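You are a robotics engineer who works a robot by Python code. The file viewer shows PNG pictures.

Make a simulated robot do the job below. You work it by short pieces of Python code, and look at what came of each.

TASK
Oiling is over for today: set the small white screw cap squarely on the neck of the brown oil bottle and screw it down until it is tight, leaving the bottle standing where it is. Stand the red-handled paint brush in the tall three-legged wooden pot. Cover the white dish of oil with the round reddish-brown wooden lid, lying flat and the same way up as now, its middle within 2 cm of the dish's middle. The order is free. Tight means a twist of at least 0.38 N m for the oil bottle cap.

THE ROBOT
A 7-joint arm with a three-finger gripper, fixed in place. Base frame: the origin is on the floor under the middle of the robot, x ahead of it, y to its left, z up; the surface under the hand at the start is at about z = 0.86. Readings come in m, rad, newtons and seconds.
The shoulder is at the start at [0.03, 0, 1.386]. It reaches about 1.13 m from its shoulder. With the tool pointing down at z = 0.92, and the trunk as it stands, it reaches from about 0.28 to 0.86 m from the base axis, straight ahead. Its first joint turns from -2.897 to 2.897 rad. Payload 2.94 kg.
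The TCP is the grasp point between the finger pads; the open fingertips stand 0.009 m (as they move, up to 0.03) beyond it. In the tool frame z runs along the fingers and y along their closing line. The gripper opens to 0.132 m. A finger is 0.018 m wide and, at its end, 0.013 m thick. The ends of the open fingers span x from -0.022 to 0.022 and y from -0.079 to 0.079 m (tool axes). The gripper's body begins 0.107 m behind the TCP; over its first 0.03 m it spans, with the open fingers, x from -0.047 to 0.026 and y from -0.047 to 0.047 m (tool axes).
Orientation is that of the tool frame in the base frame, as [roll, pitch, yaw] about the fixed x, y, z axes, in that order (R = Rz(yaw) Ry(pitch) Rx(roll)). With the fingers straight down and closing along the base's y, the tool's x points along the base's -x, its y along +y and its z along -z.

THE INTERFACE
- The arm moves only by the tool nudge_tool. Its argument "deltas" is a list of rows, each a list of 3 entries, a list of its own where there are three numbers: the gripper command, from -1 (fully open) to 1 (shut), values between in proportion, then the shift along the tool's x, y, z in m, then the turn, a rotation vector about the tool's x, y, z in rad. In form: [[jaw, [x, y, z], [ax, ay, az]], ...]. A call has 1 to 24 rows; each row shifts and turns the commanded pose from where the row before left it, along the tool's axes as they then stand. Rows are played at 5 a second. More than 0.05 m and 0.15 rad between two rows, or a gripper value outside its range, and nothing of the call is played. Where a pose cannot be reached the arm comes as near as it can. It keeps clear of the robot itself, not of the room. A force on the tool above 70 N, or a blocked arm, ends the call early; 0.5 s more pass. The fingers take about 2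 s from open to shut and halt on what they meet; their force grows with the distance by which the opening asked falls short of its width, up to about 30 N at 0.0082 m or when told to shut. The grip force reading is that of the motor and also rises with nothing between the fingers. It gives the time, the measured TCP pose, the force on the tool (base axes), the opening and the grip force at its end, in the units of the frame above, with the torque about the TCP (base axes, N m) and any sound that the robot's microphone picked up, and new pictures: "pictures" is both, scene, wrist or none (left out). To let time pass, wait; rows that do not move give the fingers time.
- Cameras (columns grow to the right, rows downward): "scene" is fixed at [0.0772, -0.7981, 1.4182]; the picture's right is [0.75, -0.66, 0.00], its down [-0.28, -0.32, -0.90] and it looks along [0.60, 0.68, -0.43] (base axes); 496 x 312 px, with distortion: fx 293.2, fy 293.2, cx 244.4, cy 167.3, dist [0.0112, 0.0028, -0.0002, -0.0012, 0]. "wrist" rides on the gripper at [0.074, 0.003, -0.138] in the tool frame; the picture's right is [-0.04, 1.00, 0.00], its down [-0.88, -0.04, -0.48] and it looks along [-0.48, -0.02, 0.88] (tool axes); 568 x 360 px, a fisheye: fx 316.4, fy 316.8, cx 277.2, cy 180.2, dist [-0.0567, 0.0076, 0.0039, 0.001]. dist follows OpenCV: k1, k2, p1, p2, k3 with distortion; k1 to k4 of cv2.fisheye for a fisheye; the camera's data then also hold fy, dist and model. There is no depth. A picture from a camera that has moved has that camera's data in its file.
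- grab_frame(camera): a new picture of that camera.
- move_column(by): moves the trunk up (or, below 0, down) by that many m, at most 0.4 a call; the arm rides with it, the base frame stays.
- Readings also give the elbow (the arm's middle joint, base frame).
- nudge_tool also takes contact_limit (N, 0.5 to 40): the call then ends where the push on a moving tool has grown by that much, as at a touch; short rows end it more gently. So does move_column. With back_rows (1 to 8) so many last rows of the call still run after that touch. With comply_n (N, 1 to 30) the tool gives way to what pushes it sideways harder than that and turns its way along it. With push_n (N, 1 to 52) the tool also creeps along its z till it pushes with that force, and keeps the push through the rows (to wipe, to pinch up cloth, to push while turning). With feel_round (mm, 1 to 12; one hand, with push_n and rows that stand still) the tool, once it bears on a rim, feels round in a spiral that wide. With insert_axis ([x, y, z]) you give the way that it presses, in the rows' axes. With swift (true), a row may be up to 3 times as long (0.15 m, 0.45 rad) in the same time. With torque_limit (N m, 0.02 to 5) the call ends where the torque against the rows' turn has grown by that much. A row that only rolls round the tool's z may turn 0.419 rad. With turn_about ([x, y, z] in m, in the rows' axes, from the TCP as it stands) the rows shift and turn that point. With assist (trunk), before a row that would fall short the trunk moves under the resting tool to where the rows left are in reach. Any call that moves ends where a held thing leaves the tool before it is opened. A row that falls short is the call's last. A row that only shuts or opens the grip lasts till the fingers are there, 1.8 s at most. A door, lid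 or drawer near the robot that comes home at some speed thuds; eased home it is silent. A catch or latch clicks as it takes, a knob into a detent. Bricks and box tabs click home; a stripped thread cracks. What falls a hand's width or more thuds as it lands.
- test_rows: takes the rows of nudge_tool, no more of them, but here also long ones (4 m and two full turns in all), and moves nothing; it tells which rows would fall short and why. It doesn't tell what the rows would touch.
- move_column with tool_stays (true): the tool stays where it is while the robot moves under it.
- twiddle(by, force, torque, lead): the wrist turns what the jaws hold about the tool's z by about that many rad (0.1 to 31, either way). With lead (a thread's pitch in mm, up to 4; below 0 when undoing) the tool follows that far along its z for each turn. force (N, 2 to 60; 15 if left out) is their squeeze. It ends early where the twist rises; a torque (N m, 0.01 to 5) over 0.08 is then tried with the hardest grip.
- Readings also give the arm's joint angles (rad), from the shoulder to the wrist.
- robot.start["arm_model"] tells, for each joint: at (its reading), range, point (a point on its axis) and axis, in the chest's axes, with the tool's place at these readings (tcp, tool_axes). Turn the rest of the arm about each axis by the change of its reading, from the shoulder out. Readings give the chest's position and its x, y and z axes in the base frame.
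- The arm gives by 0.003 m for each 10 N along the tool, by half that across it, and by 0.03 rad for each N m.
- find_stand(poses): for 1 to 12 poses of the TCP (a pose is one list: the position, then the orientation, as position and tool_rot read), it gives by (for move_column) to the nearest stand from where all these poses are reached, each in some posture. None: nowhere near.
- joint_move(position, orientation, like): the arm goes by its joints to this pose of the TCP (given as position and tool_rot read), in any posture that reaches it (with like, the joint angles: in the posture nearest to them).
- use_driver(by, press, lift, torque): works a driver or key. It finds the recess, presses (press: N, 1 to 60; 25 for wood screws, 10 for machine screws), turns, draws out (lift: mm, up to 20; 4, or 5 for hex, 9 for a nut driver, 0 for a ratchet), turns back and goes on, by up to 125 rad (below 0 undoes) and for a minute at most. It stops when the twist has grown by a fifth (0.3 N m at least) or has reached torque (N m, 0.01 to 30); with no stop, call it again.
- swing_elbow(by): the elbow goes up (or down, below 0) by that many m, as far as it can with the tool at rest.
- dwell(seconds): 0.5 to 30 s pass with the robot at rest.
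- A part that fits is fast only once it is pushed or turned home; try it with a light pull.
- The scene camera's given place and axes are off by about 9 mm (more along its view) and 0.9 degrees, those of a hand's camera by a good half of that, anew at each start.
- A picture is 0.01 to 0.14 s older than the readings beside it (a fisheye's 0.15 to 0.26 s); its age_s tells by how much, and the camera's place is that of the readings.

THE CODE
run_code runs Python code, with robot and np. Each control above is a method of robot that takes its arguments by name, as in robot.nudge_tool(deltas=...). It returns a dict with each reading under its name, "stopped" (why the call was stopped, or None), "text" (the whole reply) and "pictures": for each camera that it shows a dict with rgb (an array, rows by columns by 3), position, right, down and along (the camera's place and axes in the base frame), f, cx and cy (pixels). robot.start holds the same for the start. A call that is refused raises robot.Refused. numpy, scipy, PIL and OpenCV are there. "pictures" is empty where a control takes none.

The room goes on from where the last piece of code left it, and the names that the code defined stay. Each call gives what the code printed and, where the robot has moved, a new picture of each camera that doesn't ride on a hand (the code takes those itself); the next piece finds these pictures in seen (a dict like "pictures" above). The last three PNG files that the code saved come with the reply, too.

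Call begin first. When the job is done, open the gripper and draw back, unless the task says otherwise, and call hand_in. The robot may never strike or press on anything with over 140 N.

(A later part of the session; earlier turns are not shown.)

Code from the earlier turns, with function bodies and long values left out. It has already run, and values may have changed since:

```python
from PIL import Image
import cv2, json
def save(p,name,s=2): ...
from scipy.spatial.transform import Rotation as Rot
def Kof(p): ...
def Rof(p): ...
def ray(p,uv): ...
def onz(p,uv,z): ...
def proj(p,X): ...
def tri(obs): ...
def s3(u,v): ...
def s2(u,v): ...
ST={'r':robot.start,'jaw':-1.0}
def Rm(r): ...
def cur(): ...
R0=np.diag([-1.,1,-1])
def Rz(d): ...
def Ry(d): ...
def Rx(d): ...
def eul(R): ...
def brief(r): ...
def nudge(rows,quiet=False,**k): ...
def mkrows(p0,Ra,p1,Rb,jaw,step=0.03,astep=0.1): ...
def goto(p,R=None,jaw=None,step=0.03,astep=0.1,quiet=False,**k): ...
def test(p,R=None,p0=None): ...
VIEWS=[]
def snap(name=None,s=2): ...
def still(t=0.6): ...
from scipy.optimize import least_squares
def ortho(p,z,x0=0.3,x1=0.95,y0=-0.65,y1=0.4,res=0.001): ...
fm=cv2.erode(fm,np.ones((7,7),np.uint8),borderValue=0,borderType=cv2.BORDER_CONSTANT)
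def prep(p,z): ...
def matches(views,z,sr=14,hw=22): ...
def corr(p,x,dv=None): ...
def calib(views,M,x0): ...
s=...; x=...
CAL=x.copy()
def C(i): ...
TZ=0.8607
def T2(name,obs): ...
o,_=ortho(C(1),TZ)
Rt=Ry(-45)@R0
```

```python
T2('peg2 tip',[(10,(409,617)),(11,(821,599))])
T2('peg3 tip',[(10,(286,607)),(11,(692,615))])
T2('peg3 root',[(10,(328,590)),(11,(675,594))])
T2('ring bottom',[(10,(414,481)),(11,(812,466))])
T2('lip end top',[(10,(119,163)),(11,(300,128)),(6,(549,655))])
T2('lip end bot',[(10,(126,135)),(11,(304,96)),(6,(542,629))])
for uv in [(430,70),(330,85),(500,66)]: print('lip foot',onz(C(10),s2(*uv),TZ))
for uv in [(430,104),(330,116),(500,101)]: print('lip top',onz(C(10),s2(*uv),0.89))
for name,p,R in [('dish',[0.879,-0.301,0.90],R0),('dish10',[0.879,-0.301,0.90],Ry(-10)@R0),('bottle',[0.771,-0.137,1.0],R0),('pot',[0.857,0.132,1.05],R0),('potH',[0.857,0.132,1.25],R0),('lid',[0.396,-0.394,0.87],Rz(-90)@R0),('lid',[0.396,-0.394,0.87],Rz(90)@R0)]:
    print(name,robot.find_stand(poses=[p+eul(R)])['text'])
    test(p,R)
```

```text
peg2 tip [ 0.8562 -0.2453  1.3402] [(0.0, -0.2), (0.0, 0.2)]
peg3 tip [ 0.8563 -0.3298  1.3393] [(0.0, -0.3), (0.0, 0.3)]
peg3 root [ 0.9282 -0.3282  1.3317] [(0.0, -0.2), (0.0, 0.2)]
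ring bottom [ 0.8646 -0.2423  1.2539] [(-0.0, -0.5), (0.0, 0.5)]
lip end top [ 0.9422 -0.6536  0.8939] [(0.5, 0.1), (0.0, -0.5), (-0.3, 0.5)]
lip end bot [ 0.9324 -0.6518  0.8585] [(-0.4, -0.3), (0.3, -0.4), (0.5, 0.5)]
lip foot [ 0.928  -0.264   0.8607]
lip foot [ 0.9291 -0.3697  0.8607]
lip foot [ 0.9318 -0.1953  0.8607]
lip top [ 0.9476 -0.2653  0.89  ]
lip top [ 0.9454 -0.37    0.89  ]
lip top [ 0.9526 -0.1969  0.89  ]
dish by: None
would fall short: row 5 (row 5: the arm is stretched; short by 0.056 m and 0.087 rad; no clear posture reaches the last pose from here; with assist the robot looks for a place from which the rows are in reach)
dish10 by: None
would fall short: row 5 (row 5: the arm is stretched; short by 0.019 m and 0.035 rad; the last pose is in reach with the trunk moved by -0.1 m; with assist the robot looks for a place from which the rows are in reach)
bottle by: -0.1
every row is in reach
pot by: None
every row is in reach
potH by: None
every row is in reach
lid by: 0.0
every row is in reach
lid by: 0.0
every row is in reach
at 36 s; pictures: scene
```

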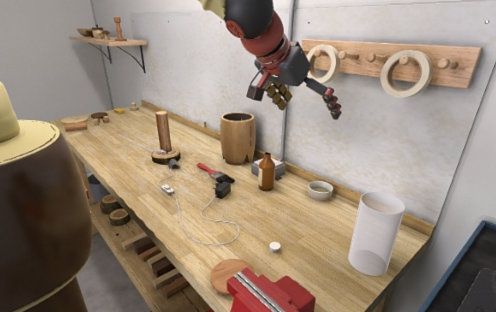

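```python
def J(w): return float(np.clip(1-w/0.066,-1,1))
def grip(w,quiet=False):
    j=J(w) if w is not None else 1.0
    nudge([[j,[0,0,0],[0,0,0]]],quiet=True); return nudge([[j,[0,0,0],[0,0,0]]]*3,quiet=quiet)
goto([0.60,-0.28,1.15],R0,quiet=True)
goto([0.60,-0.28,0.93],R0); still(); snap('a.png')
TIP={}
for w in [0.132,0.107,0.045,0.031,0.012]:
    goto([0.60,-0.28,0.905],R0,quiet=True); grip(w)
    r=nudge([[ST['jaw'],[0,0,0.002],[0,0,0]]]*22,contact_limit=3)
    r=still(); print(w,r['width'],r['position'],r['mean force'])
    TIP[w]=r['position'][2]-TZ+r['mean force'][2]*0.0003
    if w==0.031: snap('b.png')
goto([0.60,-0.28,0.93],R0,quiet=True)
print(TIP)
```

```text
t 41.7 pos [0.5986, -0.2801, 0.9307] rot [-3.141, -0.002, -3.141] F [0.7, -0.4, 0.2] T [-0.02, 0.01, 0.01] w 0.1319 gf 0.0 stop None
    ["joints allow a turn about the tool's z of: [3.316, -2.443]"]
view 12
t 44.7 pos [0.5982, -0.2798, 0.9045] rot [-3.14, -0.002, -3.141] F [-1.1, -0.1, -0.4] T [-0.01, -0.03, 0.01] w 0.1319 gf 0.1 stop None
    ['mean force: [0.15, -0.04, -0.42]', "joints allow a turn about the tool's z of: [3.316, -2.443]"]
t 49.3 pos [0.599, -0.2796, 0.8682] rot [-3.141, -0.002, -3.141] F [0.8, 0.5, 0.9] T [0.04, -0.03, 0.02] w 0.1319 gf 0.6 stop stopped in row 21: the force on the tool changed by as much as was asked; the commanded pose now lies on the row's line, as far along as the tool got
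    ["joints allow a turn about the tool's z of: [3.316, -2.443]", "stopped in row 21: the force on the tool changed by as much as was asked; the commanded pose now lies on the row's line, as far along as the tool got"]
0.132 0.1319 [0.599, -0.2796, 0.8682] [0.02, 0.05, 0.79]
t 52.5 pos [0.5999, -0.2814, 0.9042] rot [3.142, -0.002, 3.135] F [-0.1, 1.0, -1.0] T [0.0, 0.0, 0.01] w 0.1068 gf 0.0 stop None
    ['mean force: [0.24, -0.11, -0.13]', "joints allow a turn about the tool's z of: [3.316, -2.443]"]
t 56.0 pos [0.6005, -0.2801, 0.8796] rot [3.142, -0.002, 3.135] F [0.4, -0.4, 0.2] T [-0.01, -0.01, -0.02] w 0.1068 gf 0.1 stop stopped in row 15: the force on the tool changed by as much as was asked; the commanded pose now lies on the row's line, as far along as the tool got
    ["joints allow a turn about the tool's z of: [3.316, -2.443]", "stopped in row 15: the force on the tool changed by as much as was asked; the commanded pose now lies on the row's line, as far along as the tool got"]
0.107 0.1068 [0.6004, -0.2801, 0.8796] [-0.01, -0.07, 0.14]
t 59.4 pos [0.6004, -0.2814, 0.9044] rot [3.134, 0.004, -3.139] F [0.1, -0.8, 0.5] T [-0.02, -0.03, 0.0] w 0.0451 gf 0.1 stop None
    ['mean force: [-0.31, 0.09, -0.41]', "joints allow a turn about the tool's z of: [3.316, -2.443]"]
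t 61.8 pos [0.6, -0.2793, 0.8904] rot [3.134, 0.002, -3.139] F [-0.7, 0.2, -1.0] T [-0.03, 0.0, 0.0] w 0.0451 gf 0.1 stop stopped in row 10: the force on the tool changed by as much as was asked; the commanded pose now lies on the row's line, as far along as the tool got
    ["joints allow a turn about the tool's z of: [3.316, -2.443]", "stopped in row 10: the force on the tool changed by as much as was asked; the commanded pose now lies on the row's line, as far along as the tool got"]
0.045 0.0451 [0.5998, -0.2793, 0.8904] [0.07, 0.03, 0.29]
t 64.6 pos [0.5993, -0.2804, 0.9047] rot [-3.138, 0.002, -3.14] F [-0.2, 0.8, 0.7] T [0.02, 0.0, 0.01] w 0.0313 gf 0.1 stop None
    ['mean force: [-0.11, -0.34, -0.08]', "joints allow a turn about the tool's z of: [3.316, -2.443]"]
t 67.1 pos [0.5997, -0.2806, 0.8895] rot [-3.138, 0.0, -3.139] F [-0.8, 0.6, 0.2] T [0.04, -0.04, 0.01] w 0.0313 gf 0.0 stop stopped in row 10: the force on the tool changed by as much as was asked; the commanded pose now lies on the row's line, as far along as the tool got
    ["joints allow a turn about the tool's z of: [3.316, -2.443]", "stopped in row 10: the force on the tool changed by as much as was asked; the commanded pose now lies on the row's line, as far along as the tool got"]
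0.031 0.0313 [0.5996, -0.2805, 0.8895] [0.39, -0.22, 0.62]
view 13
t 69.9 pos [0.6004, -0.2793, 0.9062] rot [-3.14, 0.0, -3.139] F [0.3, 0.6, 0.5] T [0.01, 0.01, 0.0] w 0.012 gf 0.0 stop None
    ['mean force: [-0.05, -0.17, -0.11]', "joints allow a turn about the tool's z of: [3.316, -2.443]"]
t 72.5 pos [0.6003, -0.2786, 0.888] rot [-3.14, 0.0, -3.139] F [-0.1, 0.5, -0.1] T [0.03, 0.02, -0.01] w 0.012 gf 0.0 stop stopped in row 10: the force on the tool changed by as much as was asked; the commanded pose now lies on the row's line, as far along as the tool got
    ["joints allow a turn about the tool's z of: [3.316, -2.443]", "stopped in row 10: the force on the tool changed by as much as was asked; the commanded pose now lies on the row's line, as far along as the tool got"]
0.012 0.012 [0.6001, -0.2786, 0.888] [0.26, -0.23, 0.41]
{0.132: 0.007736999999999951, 0.107: 0.018942000000000028, 0.045: 0.02978699999999995, 0.031: 0.028985999999999935, 0.012: 0.027422999999999993}
at 74 s; pictures: scene, a.png, b.png
```

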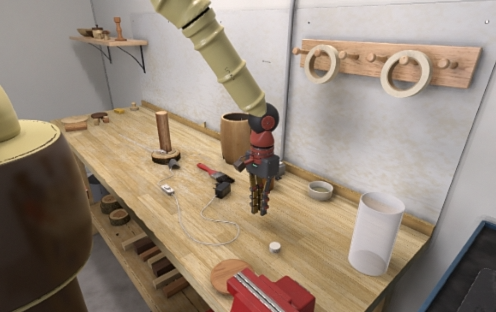

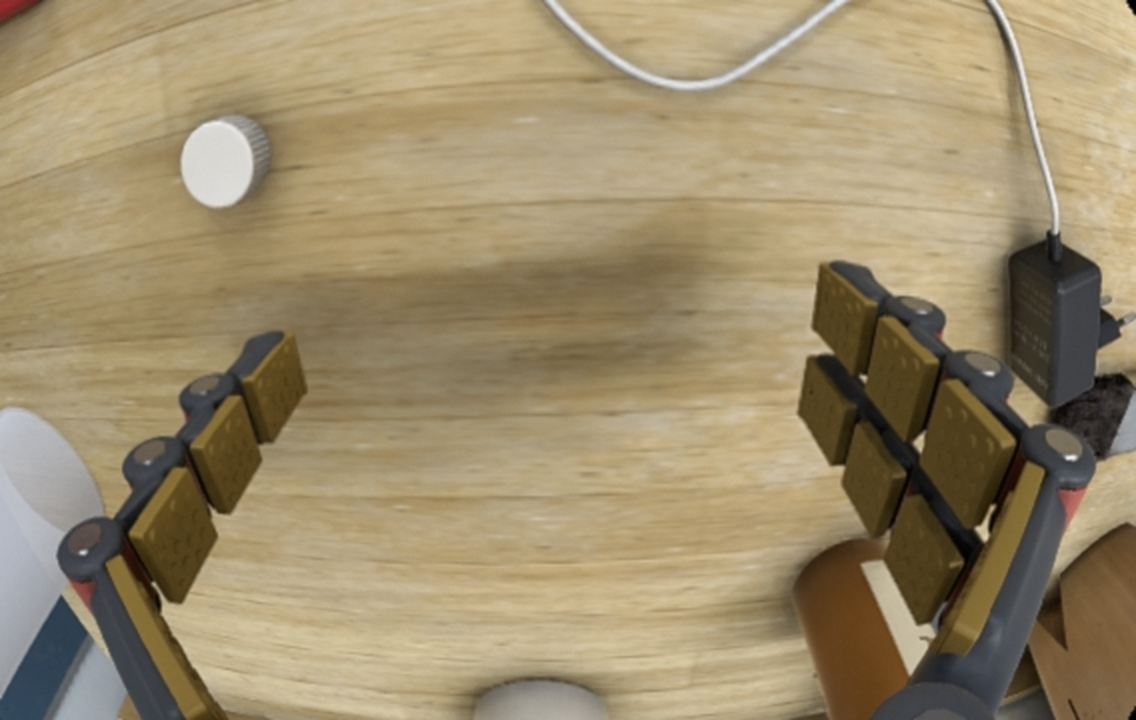

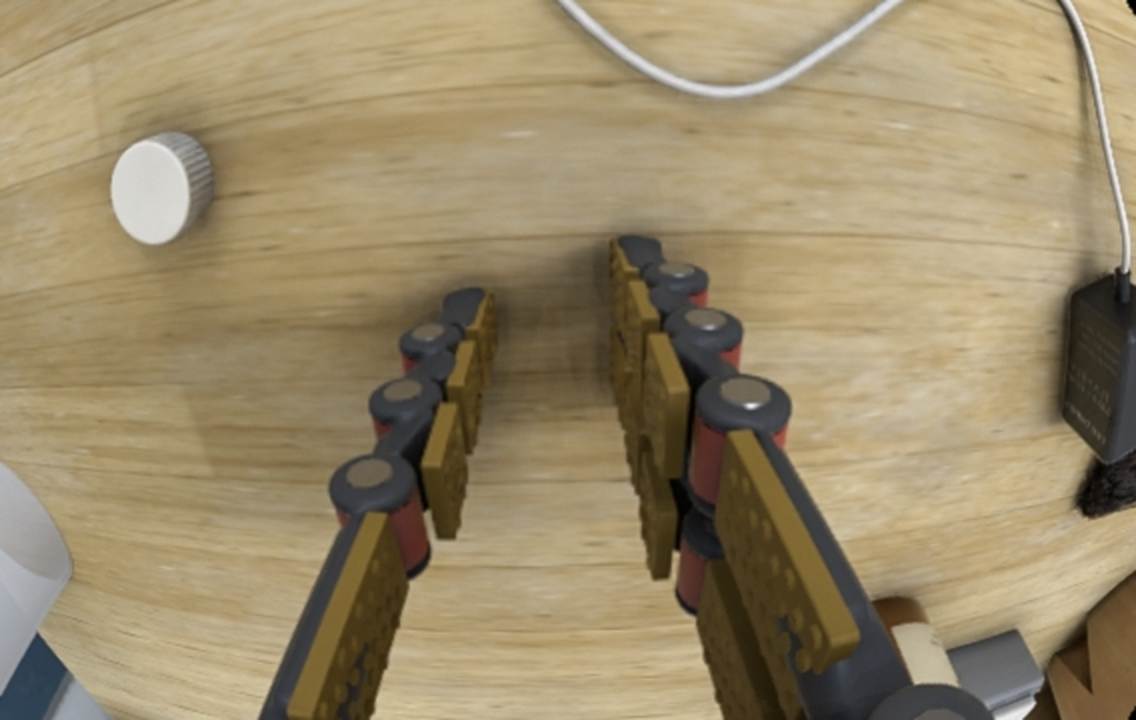

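```python
def crop(p,X,h,name,s=6):
    u,v=proj(p,X); u=int(round(u)); v=int(round(v))
    im=Image.fromarray(p['rgb']).crop((u-h,v-h,u+h,v+h)).resize((2*h*s,2*h*s),Image.BICUBIC); 
    if name: im.save(name)
    return im,(u-h,v-h)
grip(0.132,True)
goto([0.549,-0.39,0.93],R0); still(); snap('a.png')
goto([0.549,-0.39,0.97],R0,quiet=True)
goto([0.44,-0.36,0.97],Rz(-90)@R0); still(); snap('b.png')
goto([0.40,-0.36,0.94],Rz(-90)@R0); still(); snap('c.png')
```

```text
t 78.3 pos [0.5482, -0.3906, 0.9316] rot [3.14, 0.004, -3.14] F [-0.7, -0.1, 1.1] T [-0.02, -0.03, 0.0] w 0.1314 gf 0.1 stop None
    ["joints allow a turn about the tool's z of: [3.665, -2.269]"]
view 14
t 83.5 pos [0.4402, -0.36, 0.97] rot [-3.14, -0.001, 1.563] F [-0.4, -0.2, 0.1] T [-0.01, 0.0, 0.03] w 0.1314 gf 0.2 stop None
    ["joints allow a turn about the tool's z of: [2.094, -3.84]"]
view 15
t 85.0 pos [0.4015, -0.3605, 0.9407] rot [-3.141, -0.002, 1.568] F [0.2, -0.3, -0.4] T [-0.03, 0.02, -0.01] w 0.1314 gf 0.0 stop None
    ["joints allow a turn about the tool's z of: [2.094, -3.665]"]
view 16
at 86 s; pictures: scene, a.png, b.png, c.png
```

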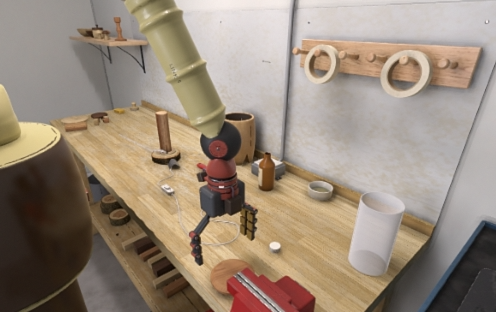

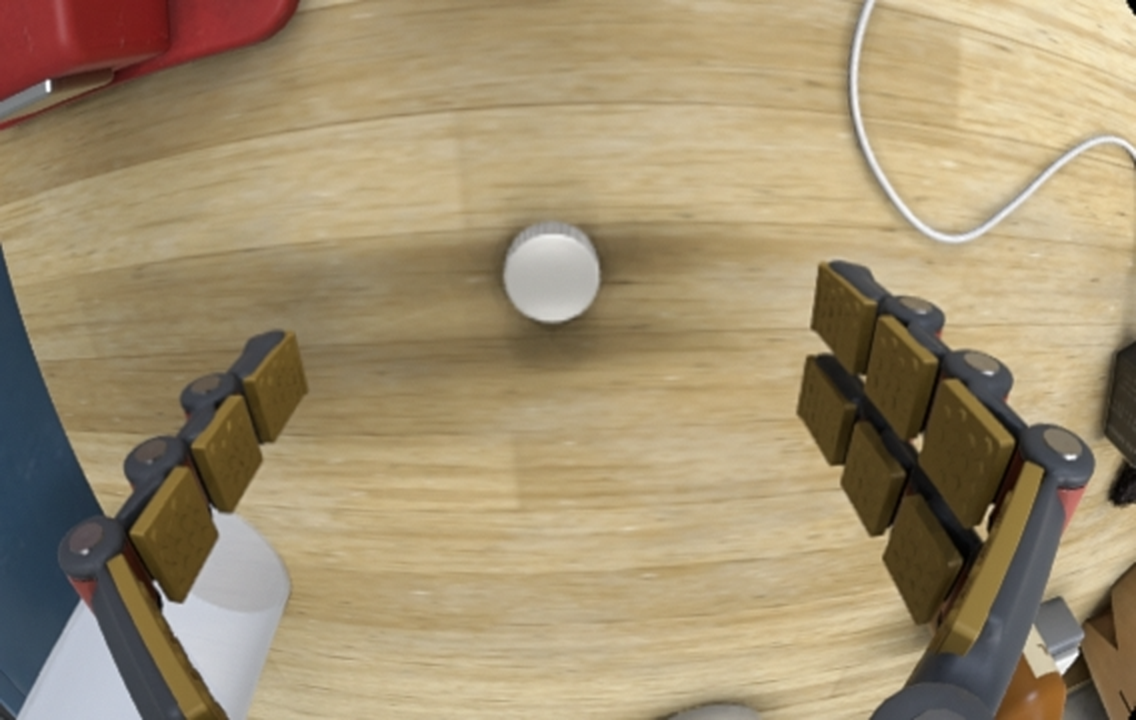

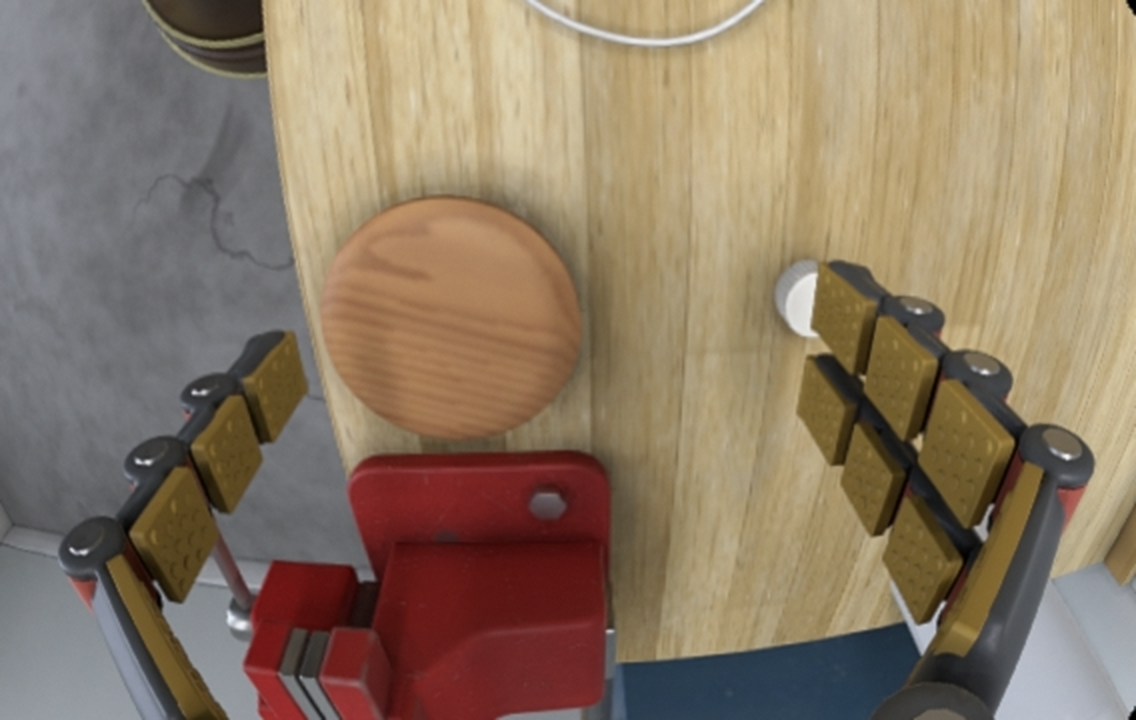

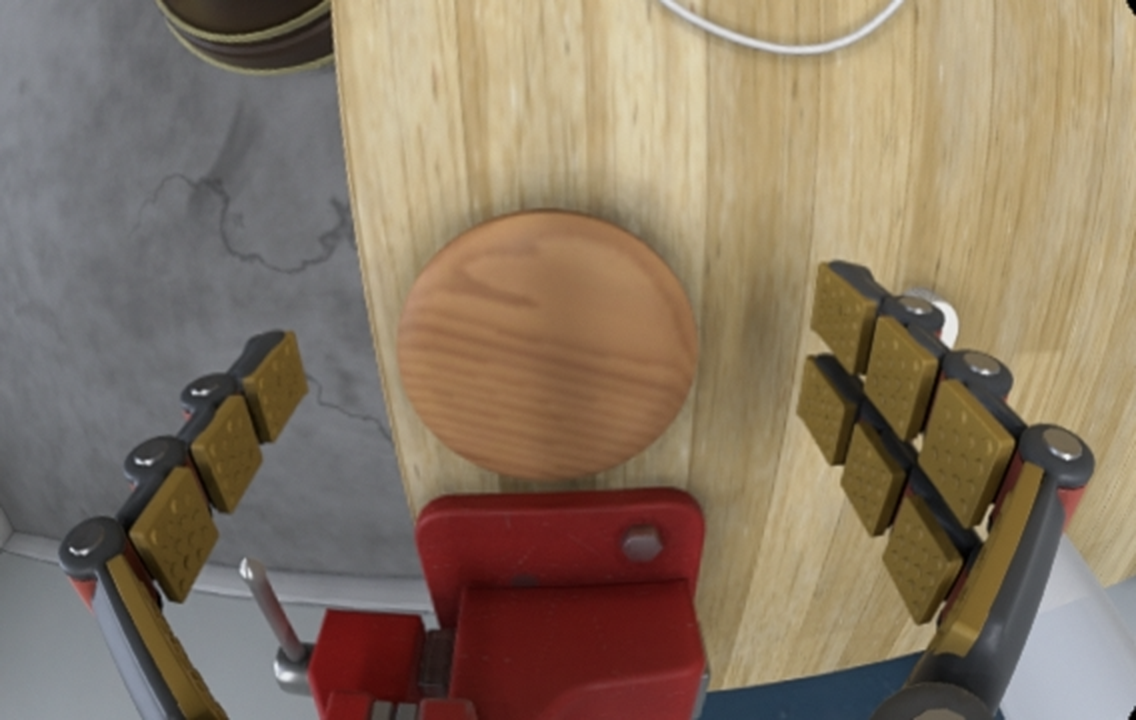

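```python
goto([0.42,-0.30,0.96],Rz(-90)@R0,quiet=True)
goto([0.43,-0.29,0.92],Rx(-45)@Rz(-90)@R0); still(); snap('a.png')
crop(C(17),[0.396,-0.394,0.868],90,'b.png',6)
def circ(c,r,n=90):
    a=np.linspace(0,2*np.pi,n,endpoint=False); return np.array(c)+r*np.c_[np.cos(a),np.sin(a),0*a]
def overlay(p,X,h,curves,s=6):
    im,(u0,v0)=crop(p,X,h,None,s); a=np.array(im)
    for P,col in curves:
        for u,v in proj(p,P).reshape(-1,2):
            cv2.circle(a,(int(round((u-u0+.5)*s-.5)),int(round((v-v0+.5)*s-.5))),1,col,-1)
    return a
def fitcirc(ps,c,r,chan,sign=0,sr=3,iters=4,arc=None,fixz=False,fixr=False):
    x=np.r_[c,r]
    for it in range(iters):
        obs=[]
        for k,p in enumerate(ps):
            g=cv2.GaussianBlur(chan(p['rgb']).astype(np.float32),(0,0),0.6)
            P=circ(x[:3],x[3],72); uv=proj(p,P); n=proj(p,circ(x[:3],x[3]*1.02,72))-uv
            t=np.roll(uv,-1,0)-np.roll(uv,1,0); nn=np.c_[t[:,1],-t[:,0]]; nn*=np.sign((nn*n).sum(1))[:,None]; nn/=np.linalg.norm(nn,axis=1)[:,None]
            ss=np.arange(-sr,sr+.01,0.125)
            Q=(uv[:,None]+ss[None,:,None]*nn[:,None]).astype(np.float32)
            from scipy.ndimage import map_coordinates
            prof=map_coordinates(g,[Q[...,1],Q[...,0]],order=3,mode='nearest'); d=np.gradient(prof,axis=1)*8
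            d=np.abs(d) if sign==0 else d*sign
            b=d.argmax(1); ok=(b>0)&(b<len(ss)-1)&(d.max(1)>3)
            if arc is not None:
                away=x[:2]-p['position'][:2]; away/=np.linalg.norm(away); ok&=arc(((P-x[:3])[:,:2]@away)/x[3])
            E=uv+ss[b][:,None]*nn
            obs.append((p,ray(p,E[ok])))
        x0=x.copy()
        def f(y):
            out=[]
            for p,d in obs:
                H=p['position']+d*((y[2]-p['position'][2])/d[:,2])[:,None]
                out.append((np.linalg.norm(H[:,:2]-y[:2],axis=1)-y[3])/np.linalg.norm(y[:3]-p['position'])*316)
            return np.r_[np.concatenate(out),(y[2]-c[2])*(1e6 if fixz else 1),(y[3]-r)*(1e6 if fixr else 1)]
        s=least_squares(f,x,loss='soft_l1',f_scale=0.3,x_scale=0.001); x=s.x
    return x,np.median(np.abs(s.fun))
blue=lambda a:a[...,2]
capx,e=fitcirc([C(i) for i in (12,13,14)],[0.5493,-0.39,0.876],0.0155,blue,-1); print(capx,e)
Image.fromarray(np.hstack([overlay(C(i),capx[:3],36,[(circ(capx[:3],capx[3],40),(255,0,0)),(circ([*capx[:2],TZ],capx[3],40),(0,0,255))]) for i in (12,13,14)])).save('c.png')
```

```text
t 89.6 pos [0.4292, -0.289, 0.9185] rot [-3.141, 0.792, 1.573] F [0.0, -0.5, 0.2] T [0.02, 0.03, 0.02] w 0.1314 gf 0.1 stop None
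    ["joints allow a turn about the tool's z of: [0.175, -6.283]"]
view 17
[ 0.5502 -0.389   0.8766  0.0149] 0.2594925492979732
at 90 s; pictures: scene, a.png, b.png, c.png
```

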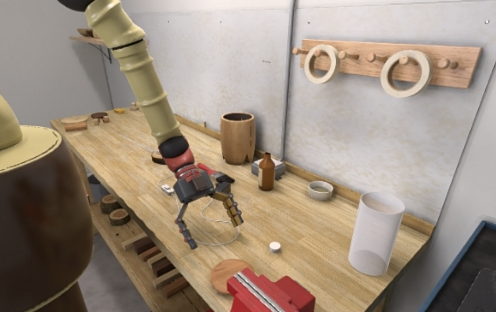

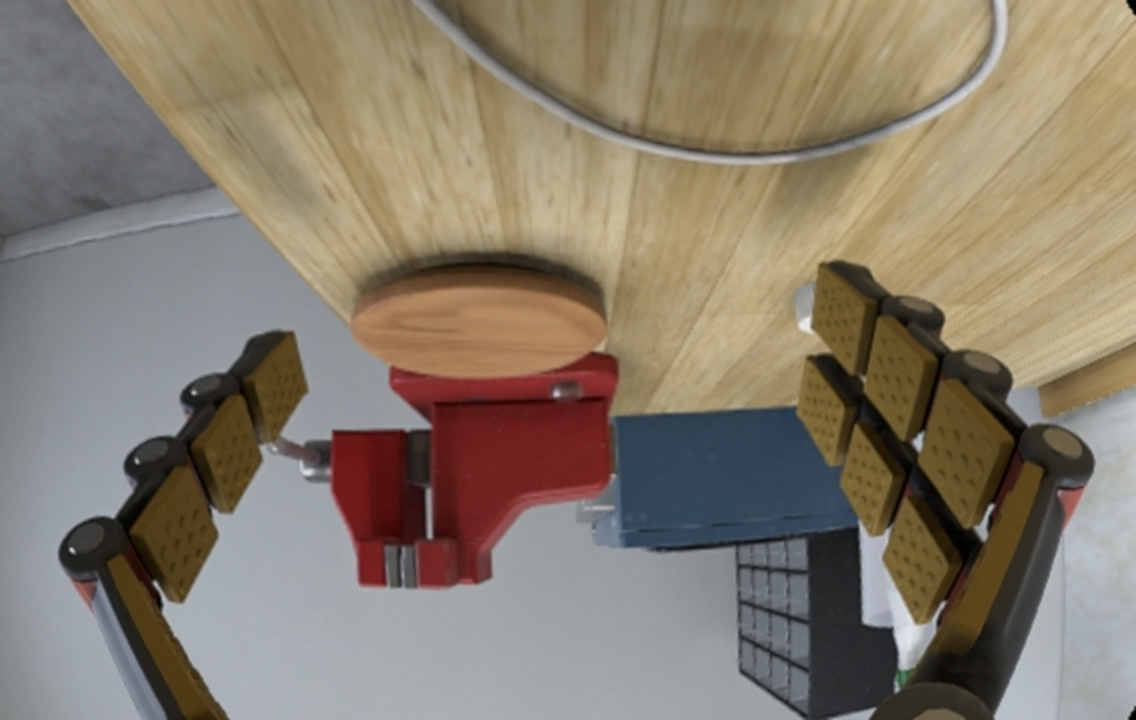

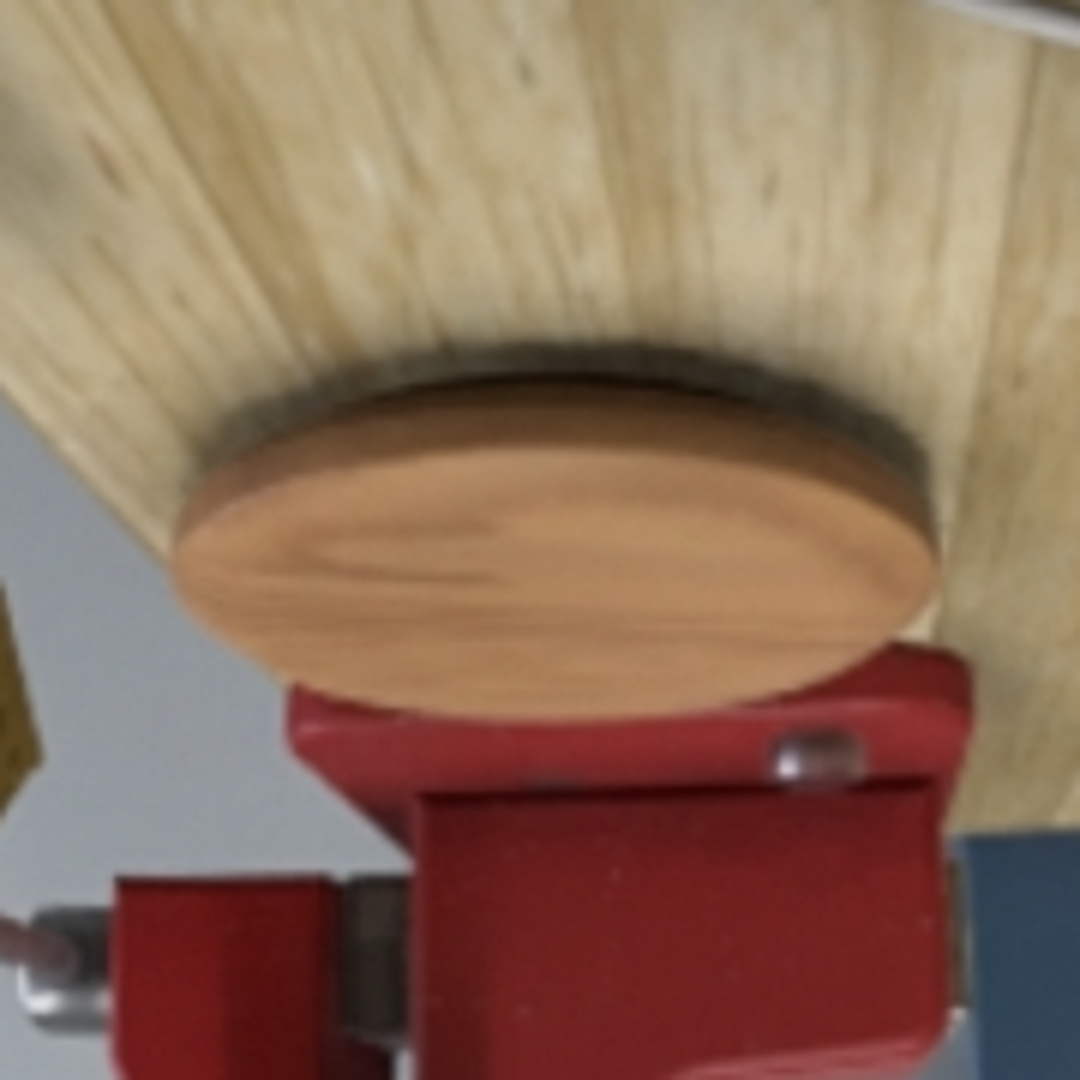

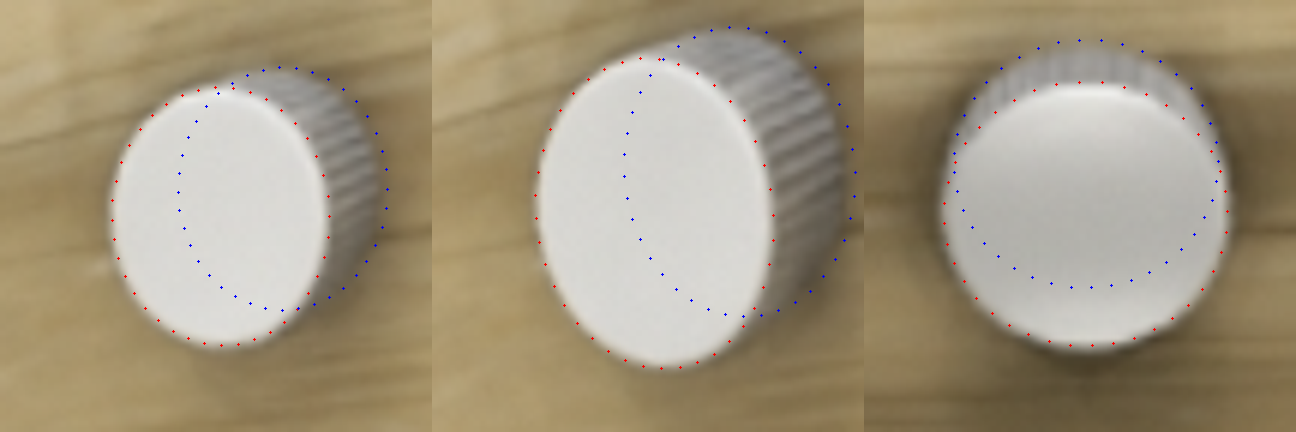

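```python
rg=lambda a:(a[...,0].astype(float)-a[...,1])*2
lidx,e=fitcirc([C(i) for i in (1,6,7,15,16)],[0.3963,-0.3938,0.871],0.053,rg,-1); print(lidx,e)
Image.fromarray(overlay(C(17),lidx[:3],80,[(circ(lidx[:3],lidx[3],80),(255,0,0)),(circ([*lidx[:2],TZ],lidx[3],80),(0,0,255)),(circ([*lidx[:2],TZ+0.014],lidx[3]-0.002,80),(0,255,0))])).save('a.png')
goto([0.48,-0.25,1.05],Rz(-90)@R0,quiet=True)
goto([0.62,-0.16,1.09],R0,quiet=True)
print(robot.move_column(by=-0.1,tool_stays=True)['text']); still()
goto([0.70,-0.137,1.05],R0,quiet=True); still(); snap('b.png')
goto([0.771,-0.137,1.06],R0); still(); snap('c.png')
```

```text
[ 0.3972 -0.3944  0.8751  0.054 ] 0.42520346184491387
t: 100.4
position: [0.6214, -0.1594, 1.0897]
tool_rot: [-3.138, -0.002, 3.136]
wrist_force: [0.5, -0.4, -0.2]
wrist_torque: [0.02, 0.03, 0.02]
width: 0.1314
grasp_force: 0.1
joint angles: [0.265, 0.365, 0.48, 1.471, -0.003, 0.82, -0.257]
elbow: [0.2964, -0.0712, 1.6101]
trunk travel left (down, up): [-0.342, 0.198]
chest position: [0.005, 0.0003, 1.283]
chest axes: [[1.0, 0.0, -0.005], [0.0, 1.0, 0.0003], [0.005, -0.0003, 1.0]]
view 18
t 104.5 pos [0.7711, -0.1364, 1.0603] rot [3.139, -0.001, -3.139] F [-0.1, -0.5, -0.9] T [0.02, 0.0, 0.0] w 0.1314 gf 0.0 stop None
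    ["joints allow a turn about the tool's z of: [3.142, -2.793]"]
view 19
at 105 s; pictures: scene, a.png, b.png, c.png
```

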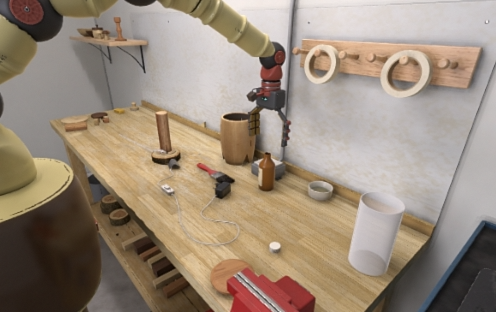

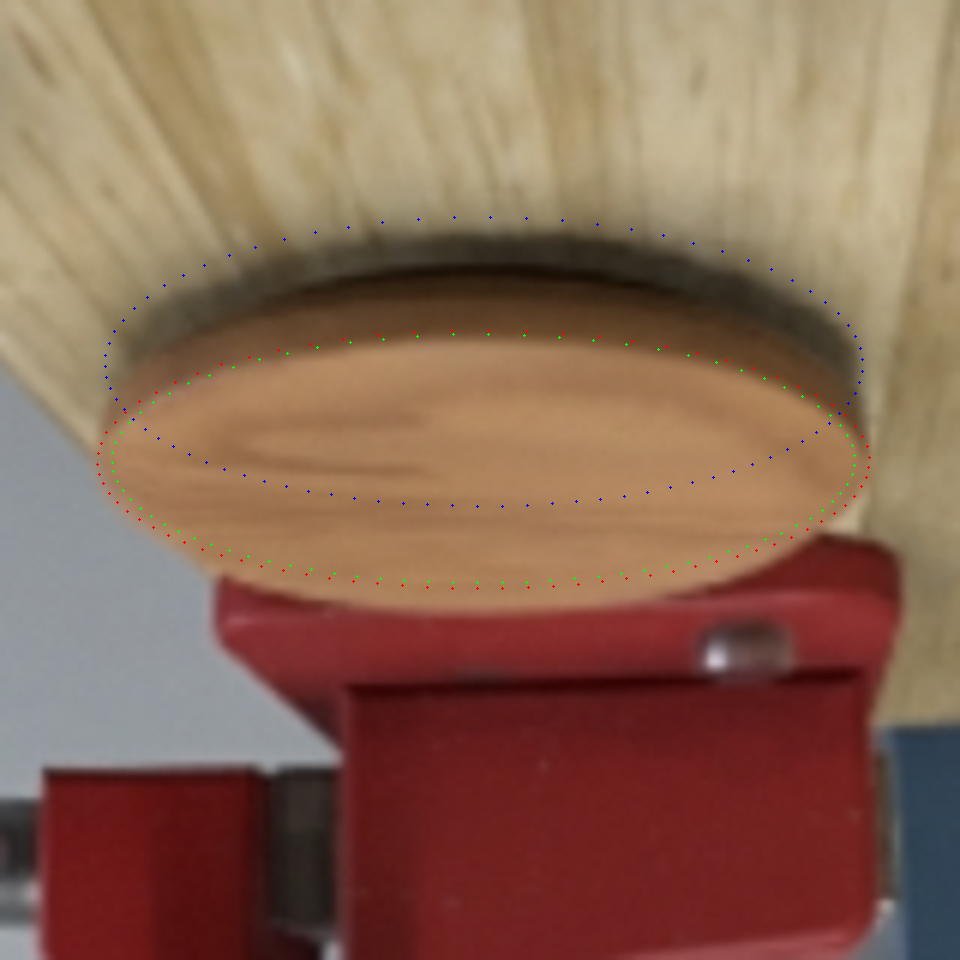

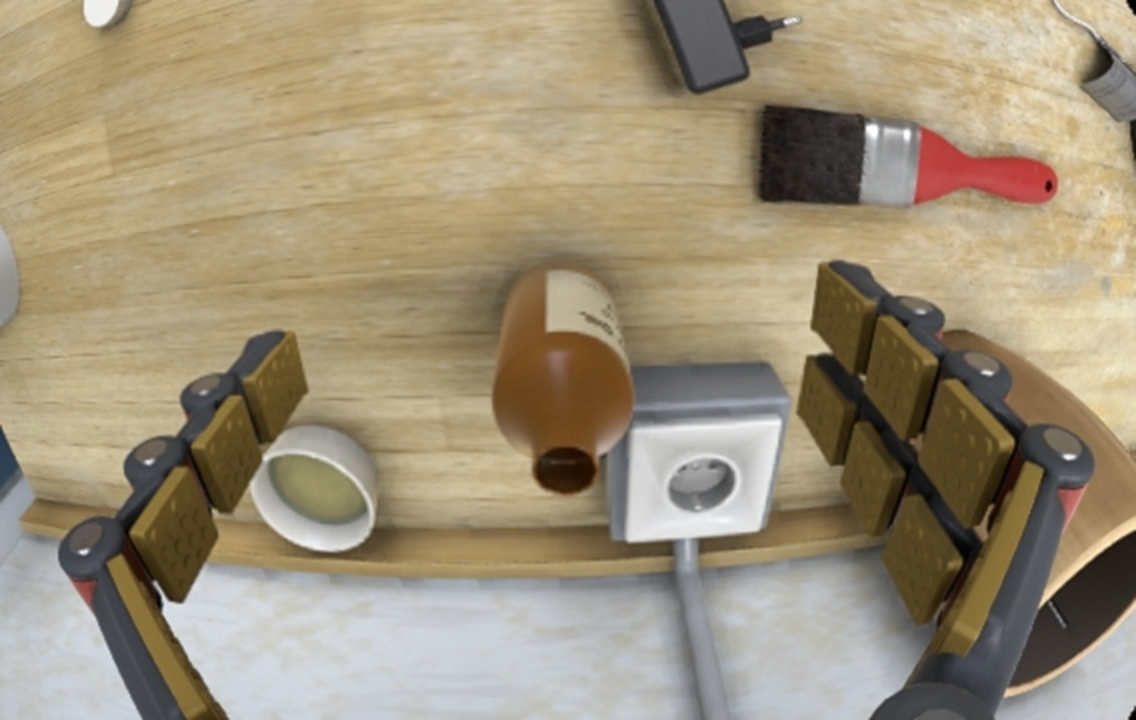

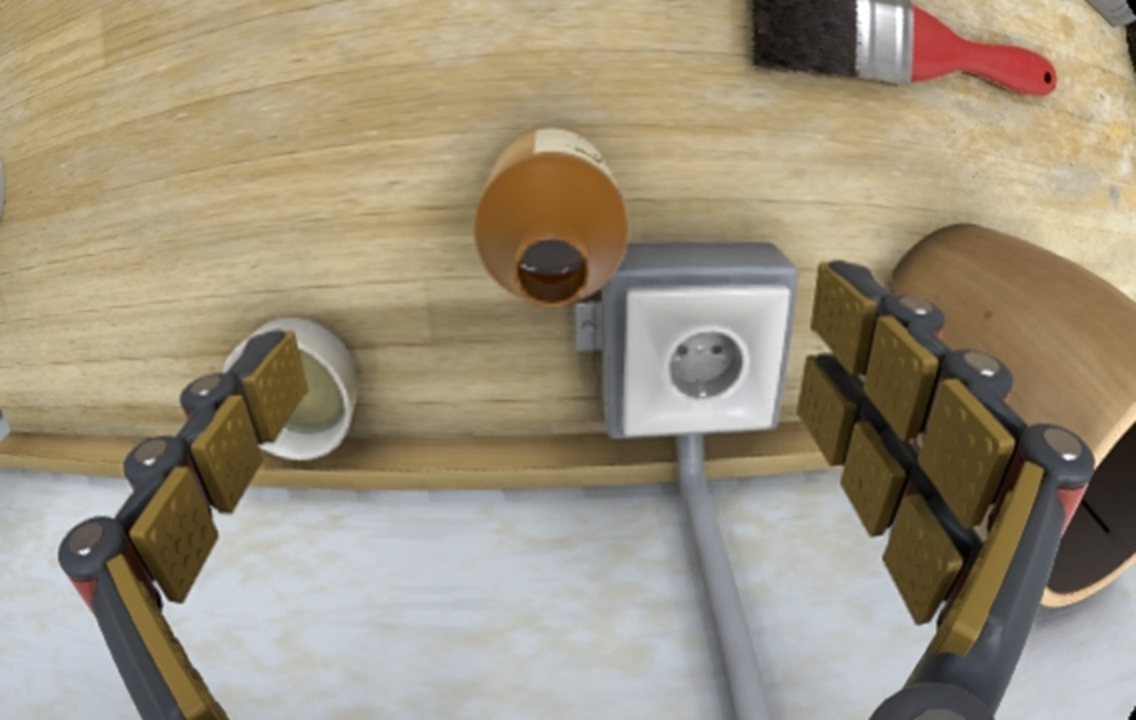

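```python
ids=[18,19]
for yaw,z in [(0,1.03),(70,1.05),(-70,1.05)]:
    goto([0.771,-0.137,z],Rz(yaw)@R0,quiet=True); still(); snap(); ids.append(len(VIEWS)-1)
goto([0.771,-0.137,1.06],R0)
red=lambda a:a[...,0]
mx,e=fitcirc([C(i) for i in ids],[0.7709,-0.1374,1.0018],0.0105,red,1); print(mx,e)
for i in ids:
    print(i,fitcirc([C(i)],mx[:3],mx[3],red,1,fixz=True))
ims=[overlay(C(i),mx[:3],36,[(circ(mx[:3],mx[3],40),(0,255,0)),(circ(mx[:3],0.0125,40),(0,0,255))]) for i in ids]
Image.fromarray(np.vstack([np.hstack(ims[:3]),np.hstack(ims[3:]+[ims[0]*0])])).save('c.png')
```

```text
view 20
view 21
view 22
t 119.7 pos [0.7712, -0.1373, 1.0591] rot [-3.138, 0.004, -3.139] F [0.2, -0.5, -0.2] T [-0.01, -0.01, 0.03] w 0.1314 gf 0.0 stop None
    ["joints allow a turn about the tool's z of: [3.142, -2.793]"]
[ 0.7694 -0.1362  1.0055  0.0107] 0.916077345528538
18 (array([ 0.7672, -0.1357,  1.0055,  0.0108]), np.float64(0.2883477377543282))
19 (array([ 0.7698, -0.1338,  1.0055,  0.0106]), np.float64(0.2528636205410658))
20 (array([ 0.7694, -0.1364,  1.0055,  0.0107]), np.float64(0.13588644807913391))
21 (array([ 0.7698, -0.1351,  1.0055,  0.0106]), np.float64(0.24379946116298679))
22 (array([ 0.7696, -0.1366,  1.0055,  0.0108]), np.float64(0.13734797298124818))
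at 120 s; pictures: scene, c.png
```

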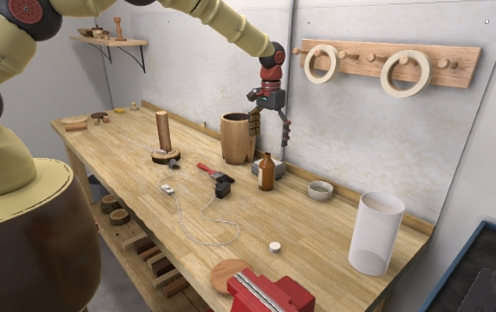

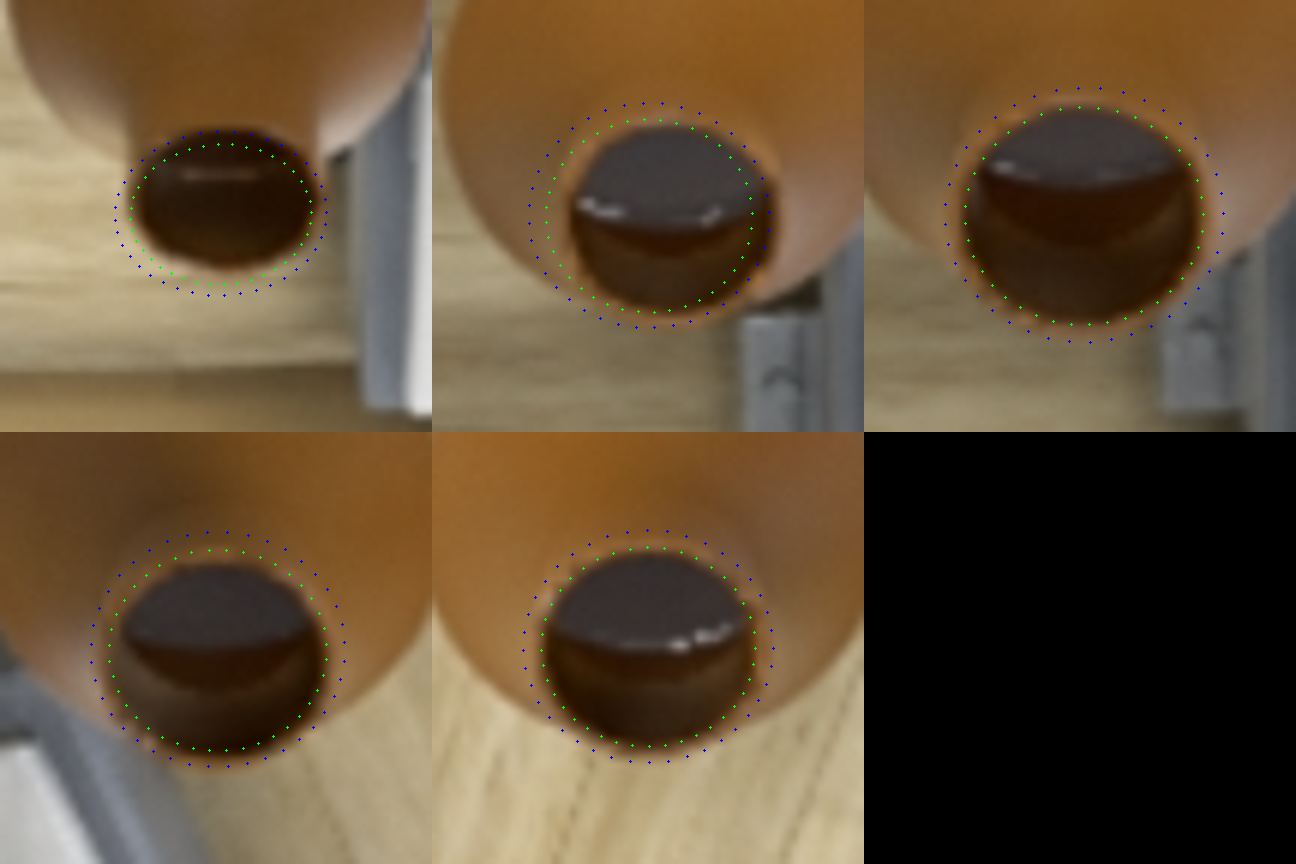

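```python
MOUTH=np.array([0.7698,-0.136,1.004])
def fine(p,R,tol=0.0007,atol=0.005,n=3):
    for i in range(n):
        p0,Ra=cur(); e=np.linalg.norm(np.array(p)-p0); a=np.linalg.norm(Rot.from_matrix(Ra.T@R).as_rotvec())
        if e<tol and a<atol: break
        goto(p,R,quiet=True); still(0.5)
    p0,Ra=cur(); print('fine err',p0-np.array(p),Rot.from_matrix(Ra@R.T).as_rotvec())
def intool(w,X): return w['tR'].T@(np.array(X)-w['tp'])
goto([0.65,-0.25,1.08],R0,quiet=True)
goto([0.55,-0.389,0.96],R0,jaw=J(0.055),quiet=True)
goto([0.5502,-0.389,0.915],R0,quiet=True); still(); fine([0.5502,-0.389,0.915],R0); w=snap('a.png')
x,e=fitcirc([C(-1)],capx[:3],capx[3],blue,-1,fixz=True); print(x,e,intool(w,x[:3]))
```

```text
fine err [-0.0012  0.0003  0.    ] [-0.0004  0.     -0.0016]
view 23
[ 0.5501 -0.3892  0.8766  0.0149] 0.13805767131682892 [-0.0012 -0.0005  0.0384]
at 128 s; pictures: scene, a.png
```

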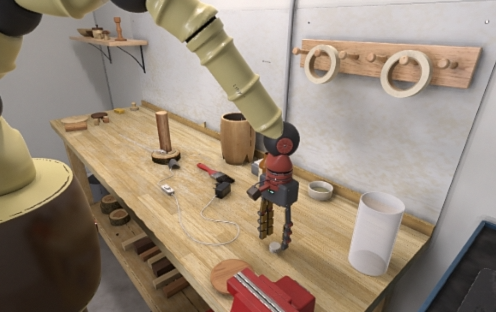

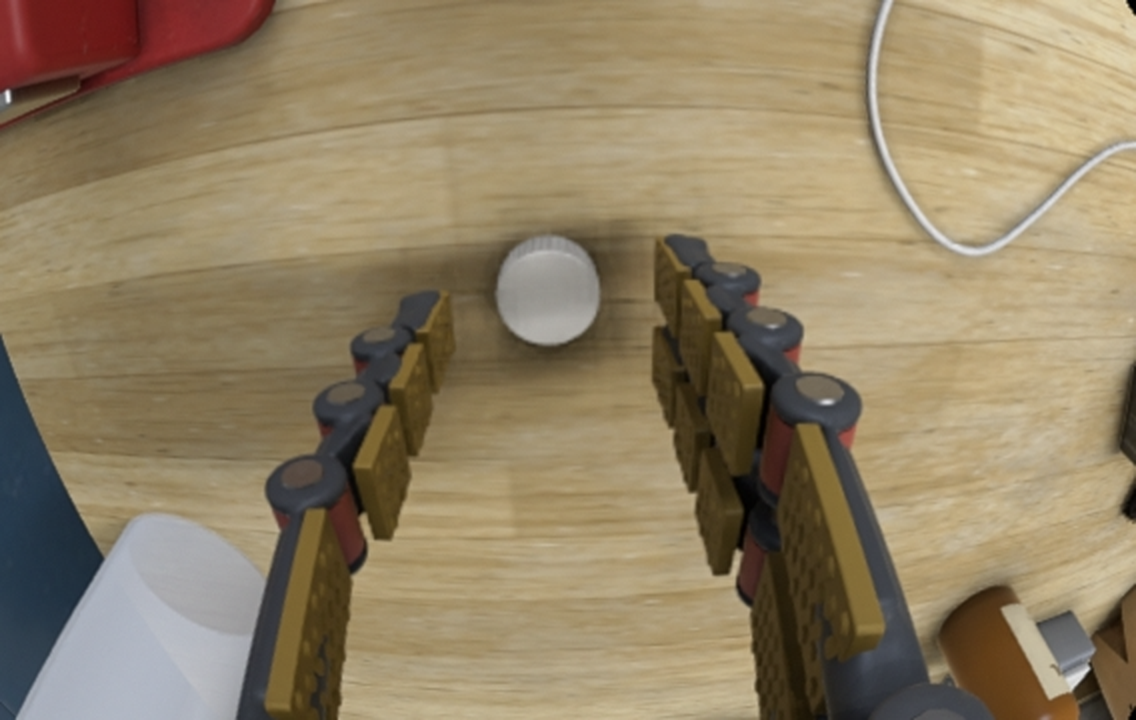

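```python
goto([0.5502,-0.3891,0.8925],R0,step=0.004,contact_limit=4); still()
grip(0.036)
nudge([[J(w),[0,0,0],[0,0,0]] for w in (0.032,0.028,0.024,0.02)]+[[1,[0,0,0],[0,0,0]]]*4)
r=still(); brief(r); w=snap('a.png')
x,e=fitcirc([C(-1)],capx[:3],capx[3],blue,-1,fixz=True); print(x,e,intool(w,x[:3]))
Image.fromarray(overlay(C(-1),x[:3],60,[(circ(x[:3],x[3],40),(255,0,0))])).save('b.png')
```

```text
t 130.1 pos [0.552, -0.3902, 0.8922] rot [3.14, 0.0, 3.14] F [-0.2, 0.4, -0.9] T [-0.03, 0.03, 0.03] w 0.0552 gf 0.2 stop None
    ["joints allow a turn about the tool's z of: [3.665, -2.269]"]
t 132.1 pos [0.5521, -0.3904, 0.8924] rot [3.14, 0.0, 3.14] F [0.2, 0.1, 0.9] T [0.01, 0.01, 0.01] w 0.0359 gf 0.1 stop None
    ['mean force: [-0.21, -0.1, -0.38]', "joints allow a turn about the tool's z of: [3.665, -2.269]"]
t 135.2 pos [0.5518, -0.3903, 0.8925] rot [3.142, 0.001, 3.14] F [-0.2, -1.1, -0.2] T [0.01, -0.01, 0.03] w 0.0292 gf 28.8 stop None
    ['mean force: [0.01, 0.07, -0.01]', "joints allow a turn about the tool's z of: [3.665, -2.269]"]
t 135.8 pos [0.5518, -0.3903, 0.8926] rot [3.142, 0.001, 3.14] F [0.2, 0.6, 0.1] T [0.0, 0.03, 0.04] w 0.0292 gf 28.6 stop None
    ['mean force: [0.33, 0.13, -0.14]']
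view 24
[ 0.5505 -0.3881  0.8766  0.0151] 0.1645767091933746 [0.0014 0.0022 0.016 ]
at 136 s; pictures: scene, a.png, b.png
```

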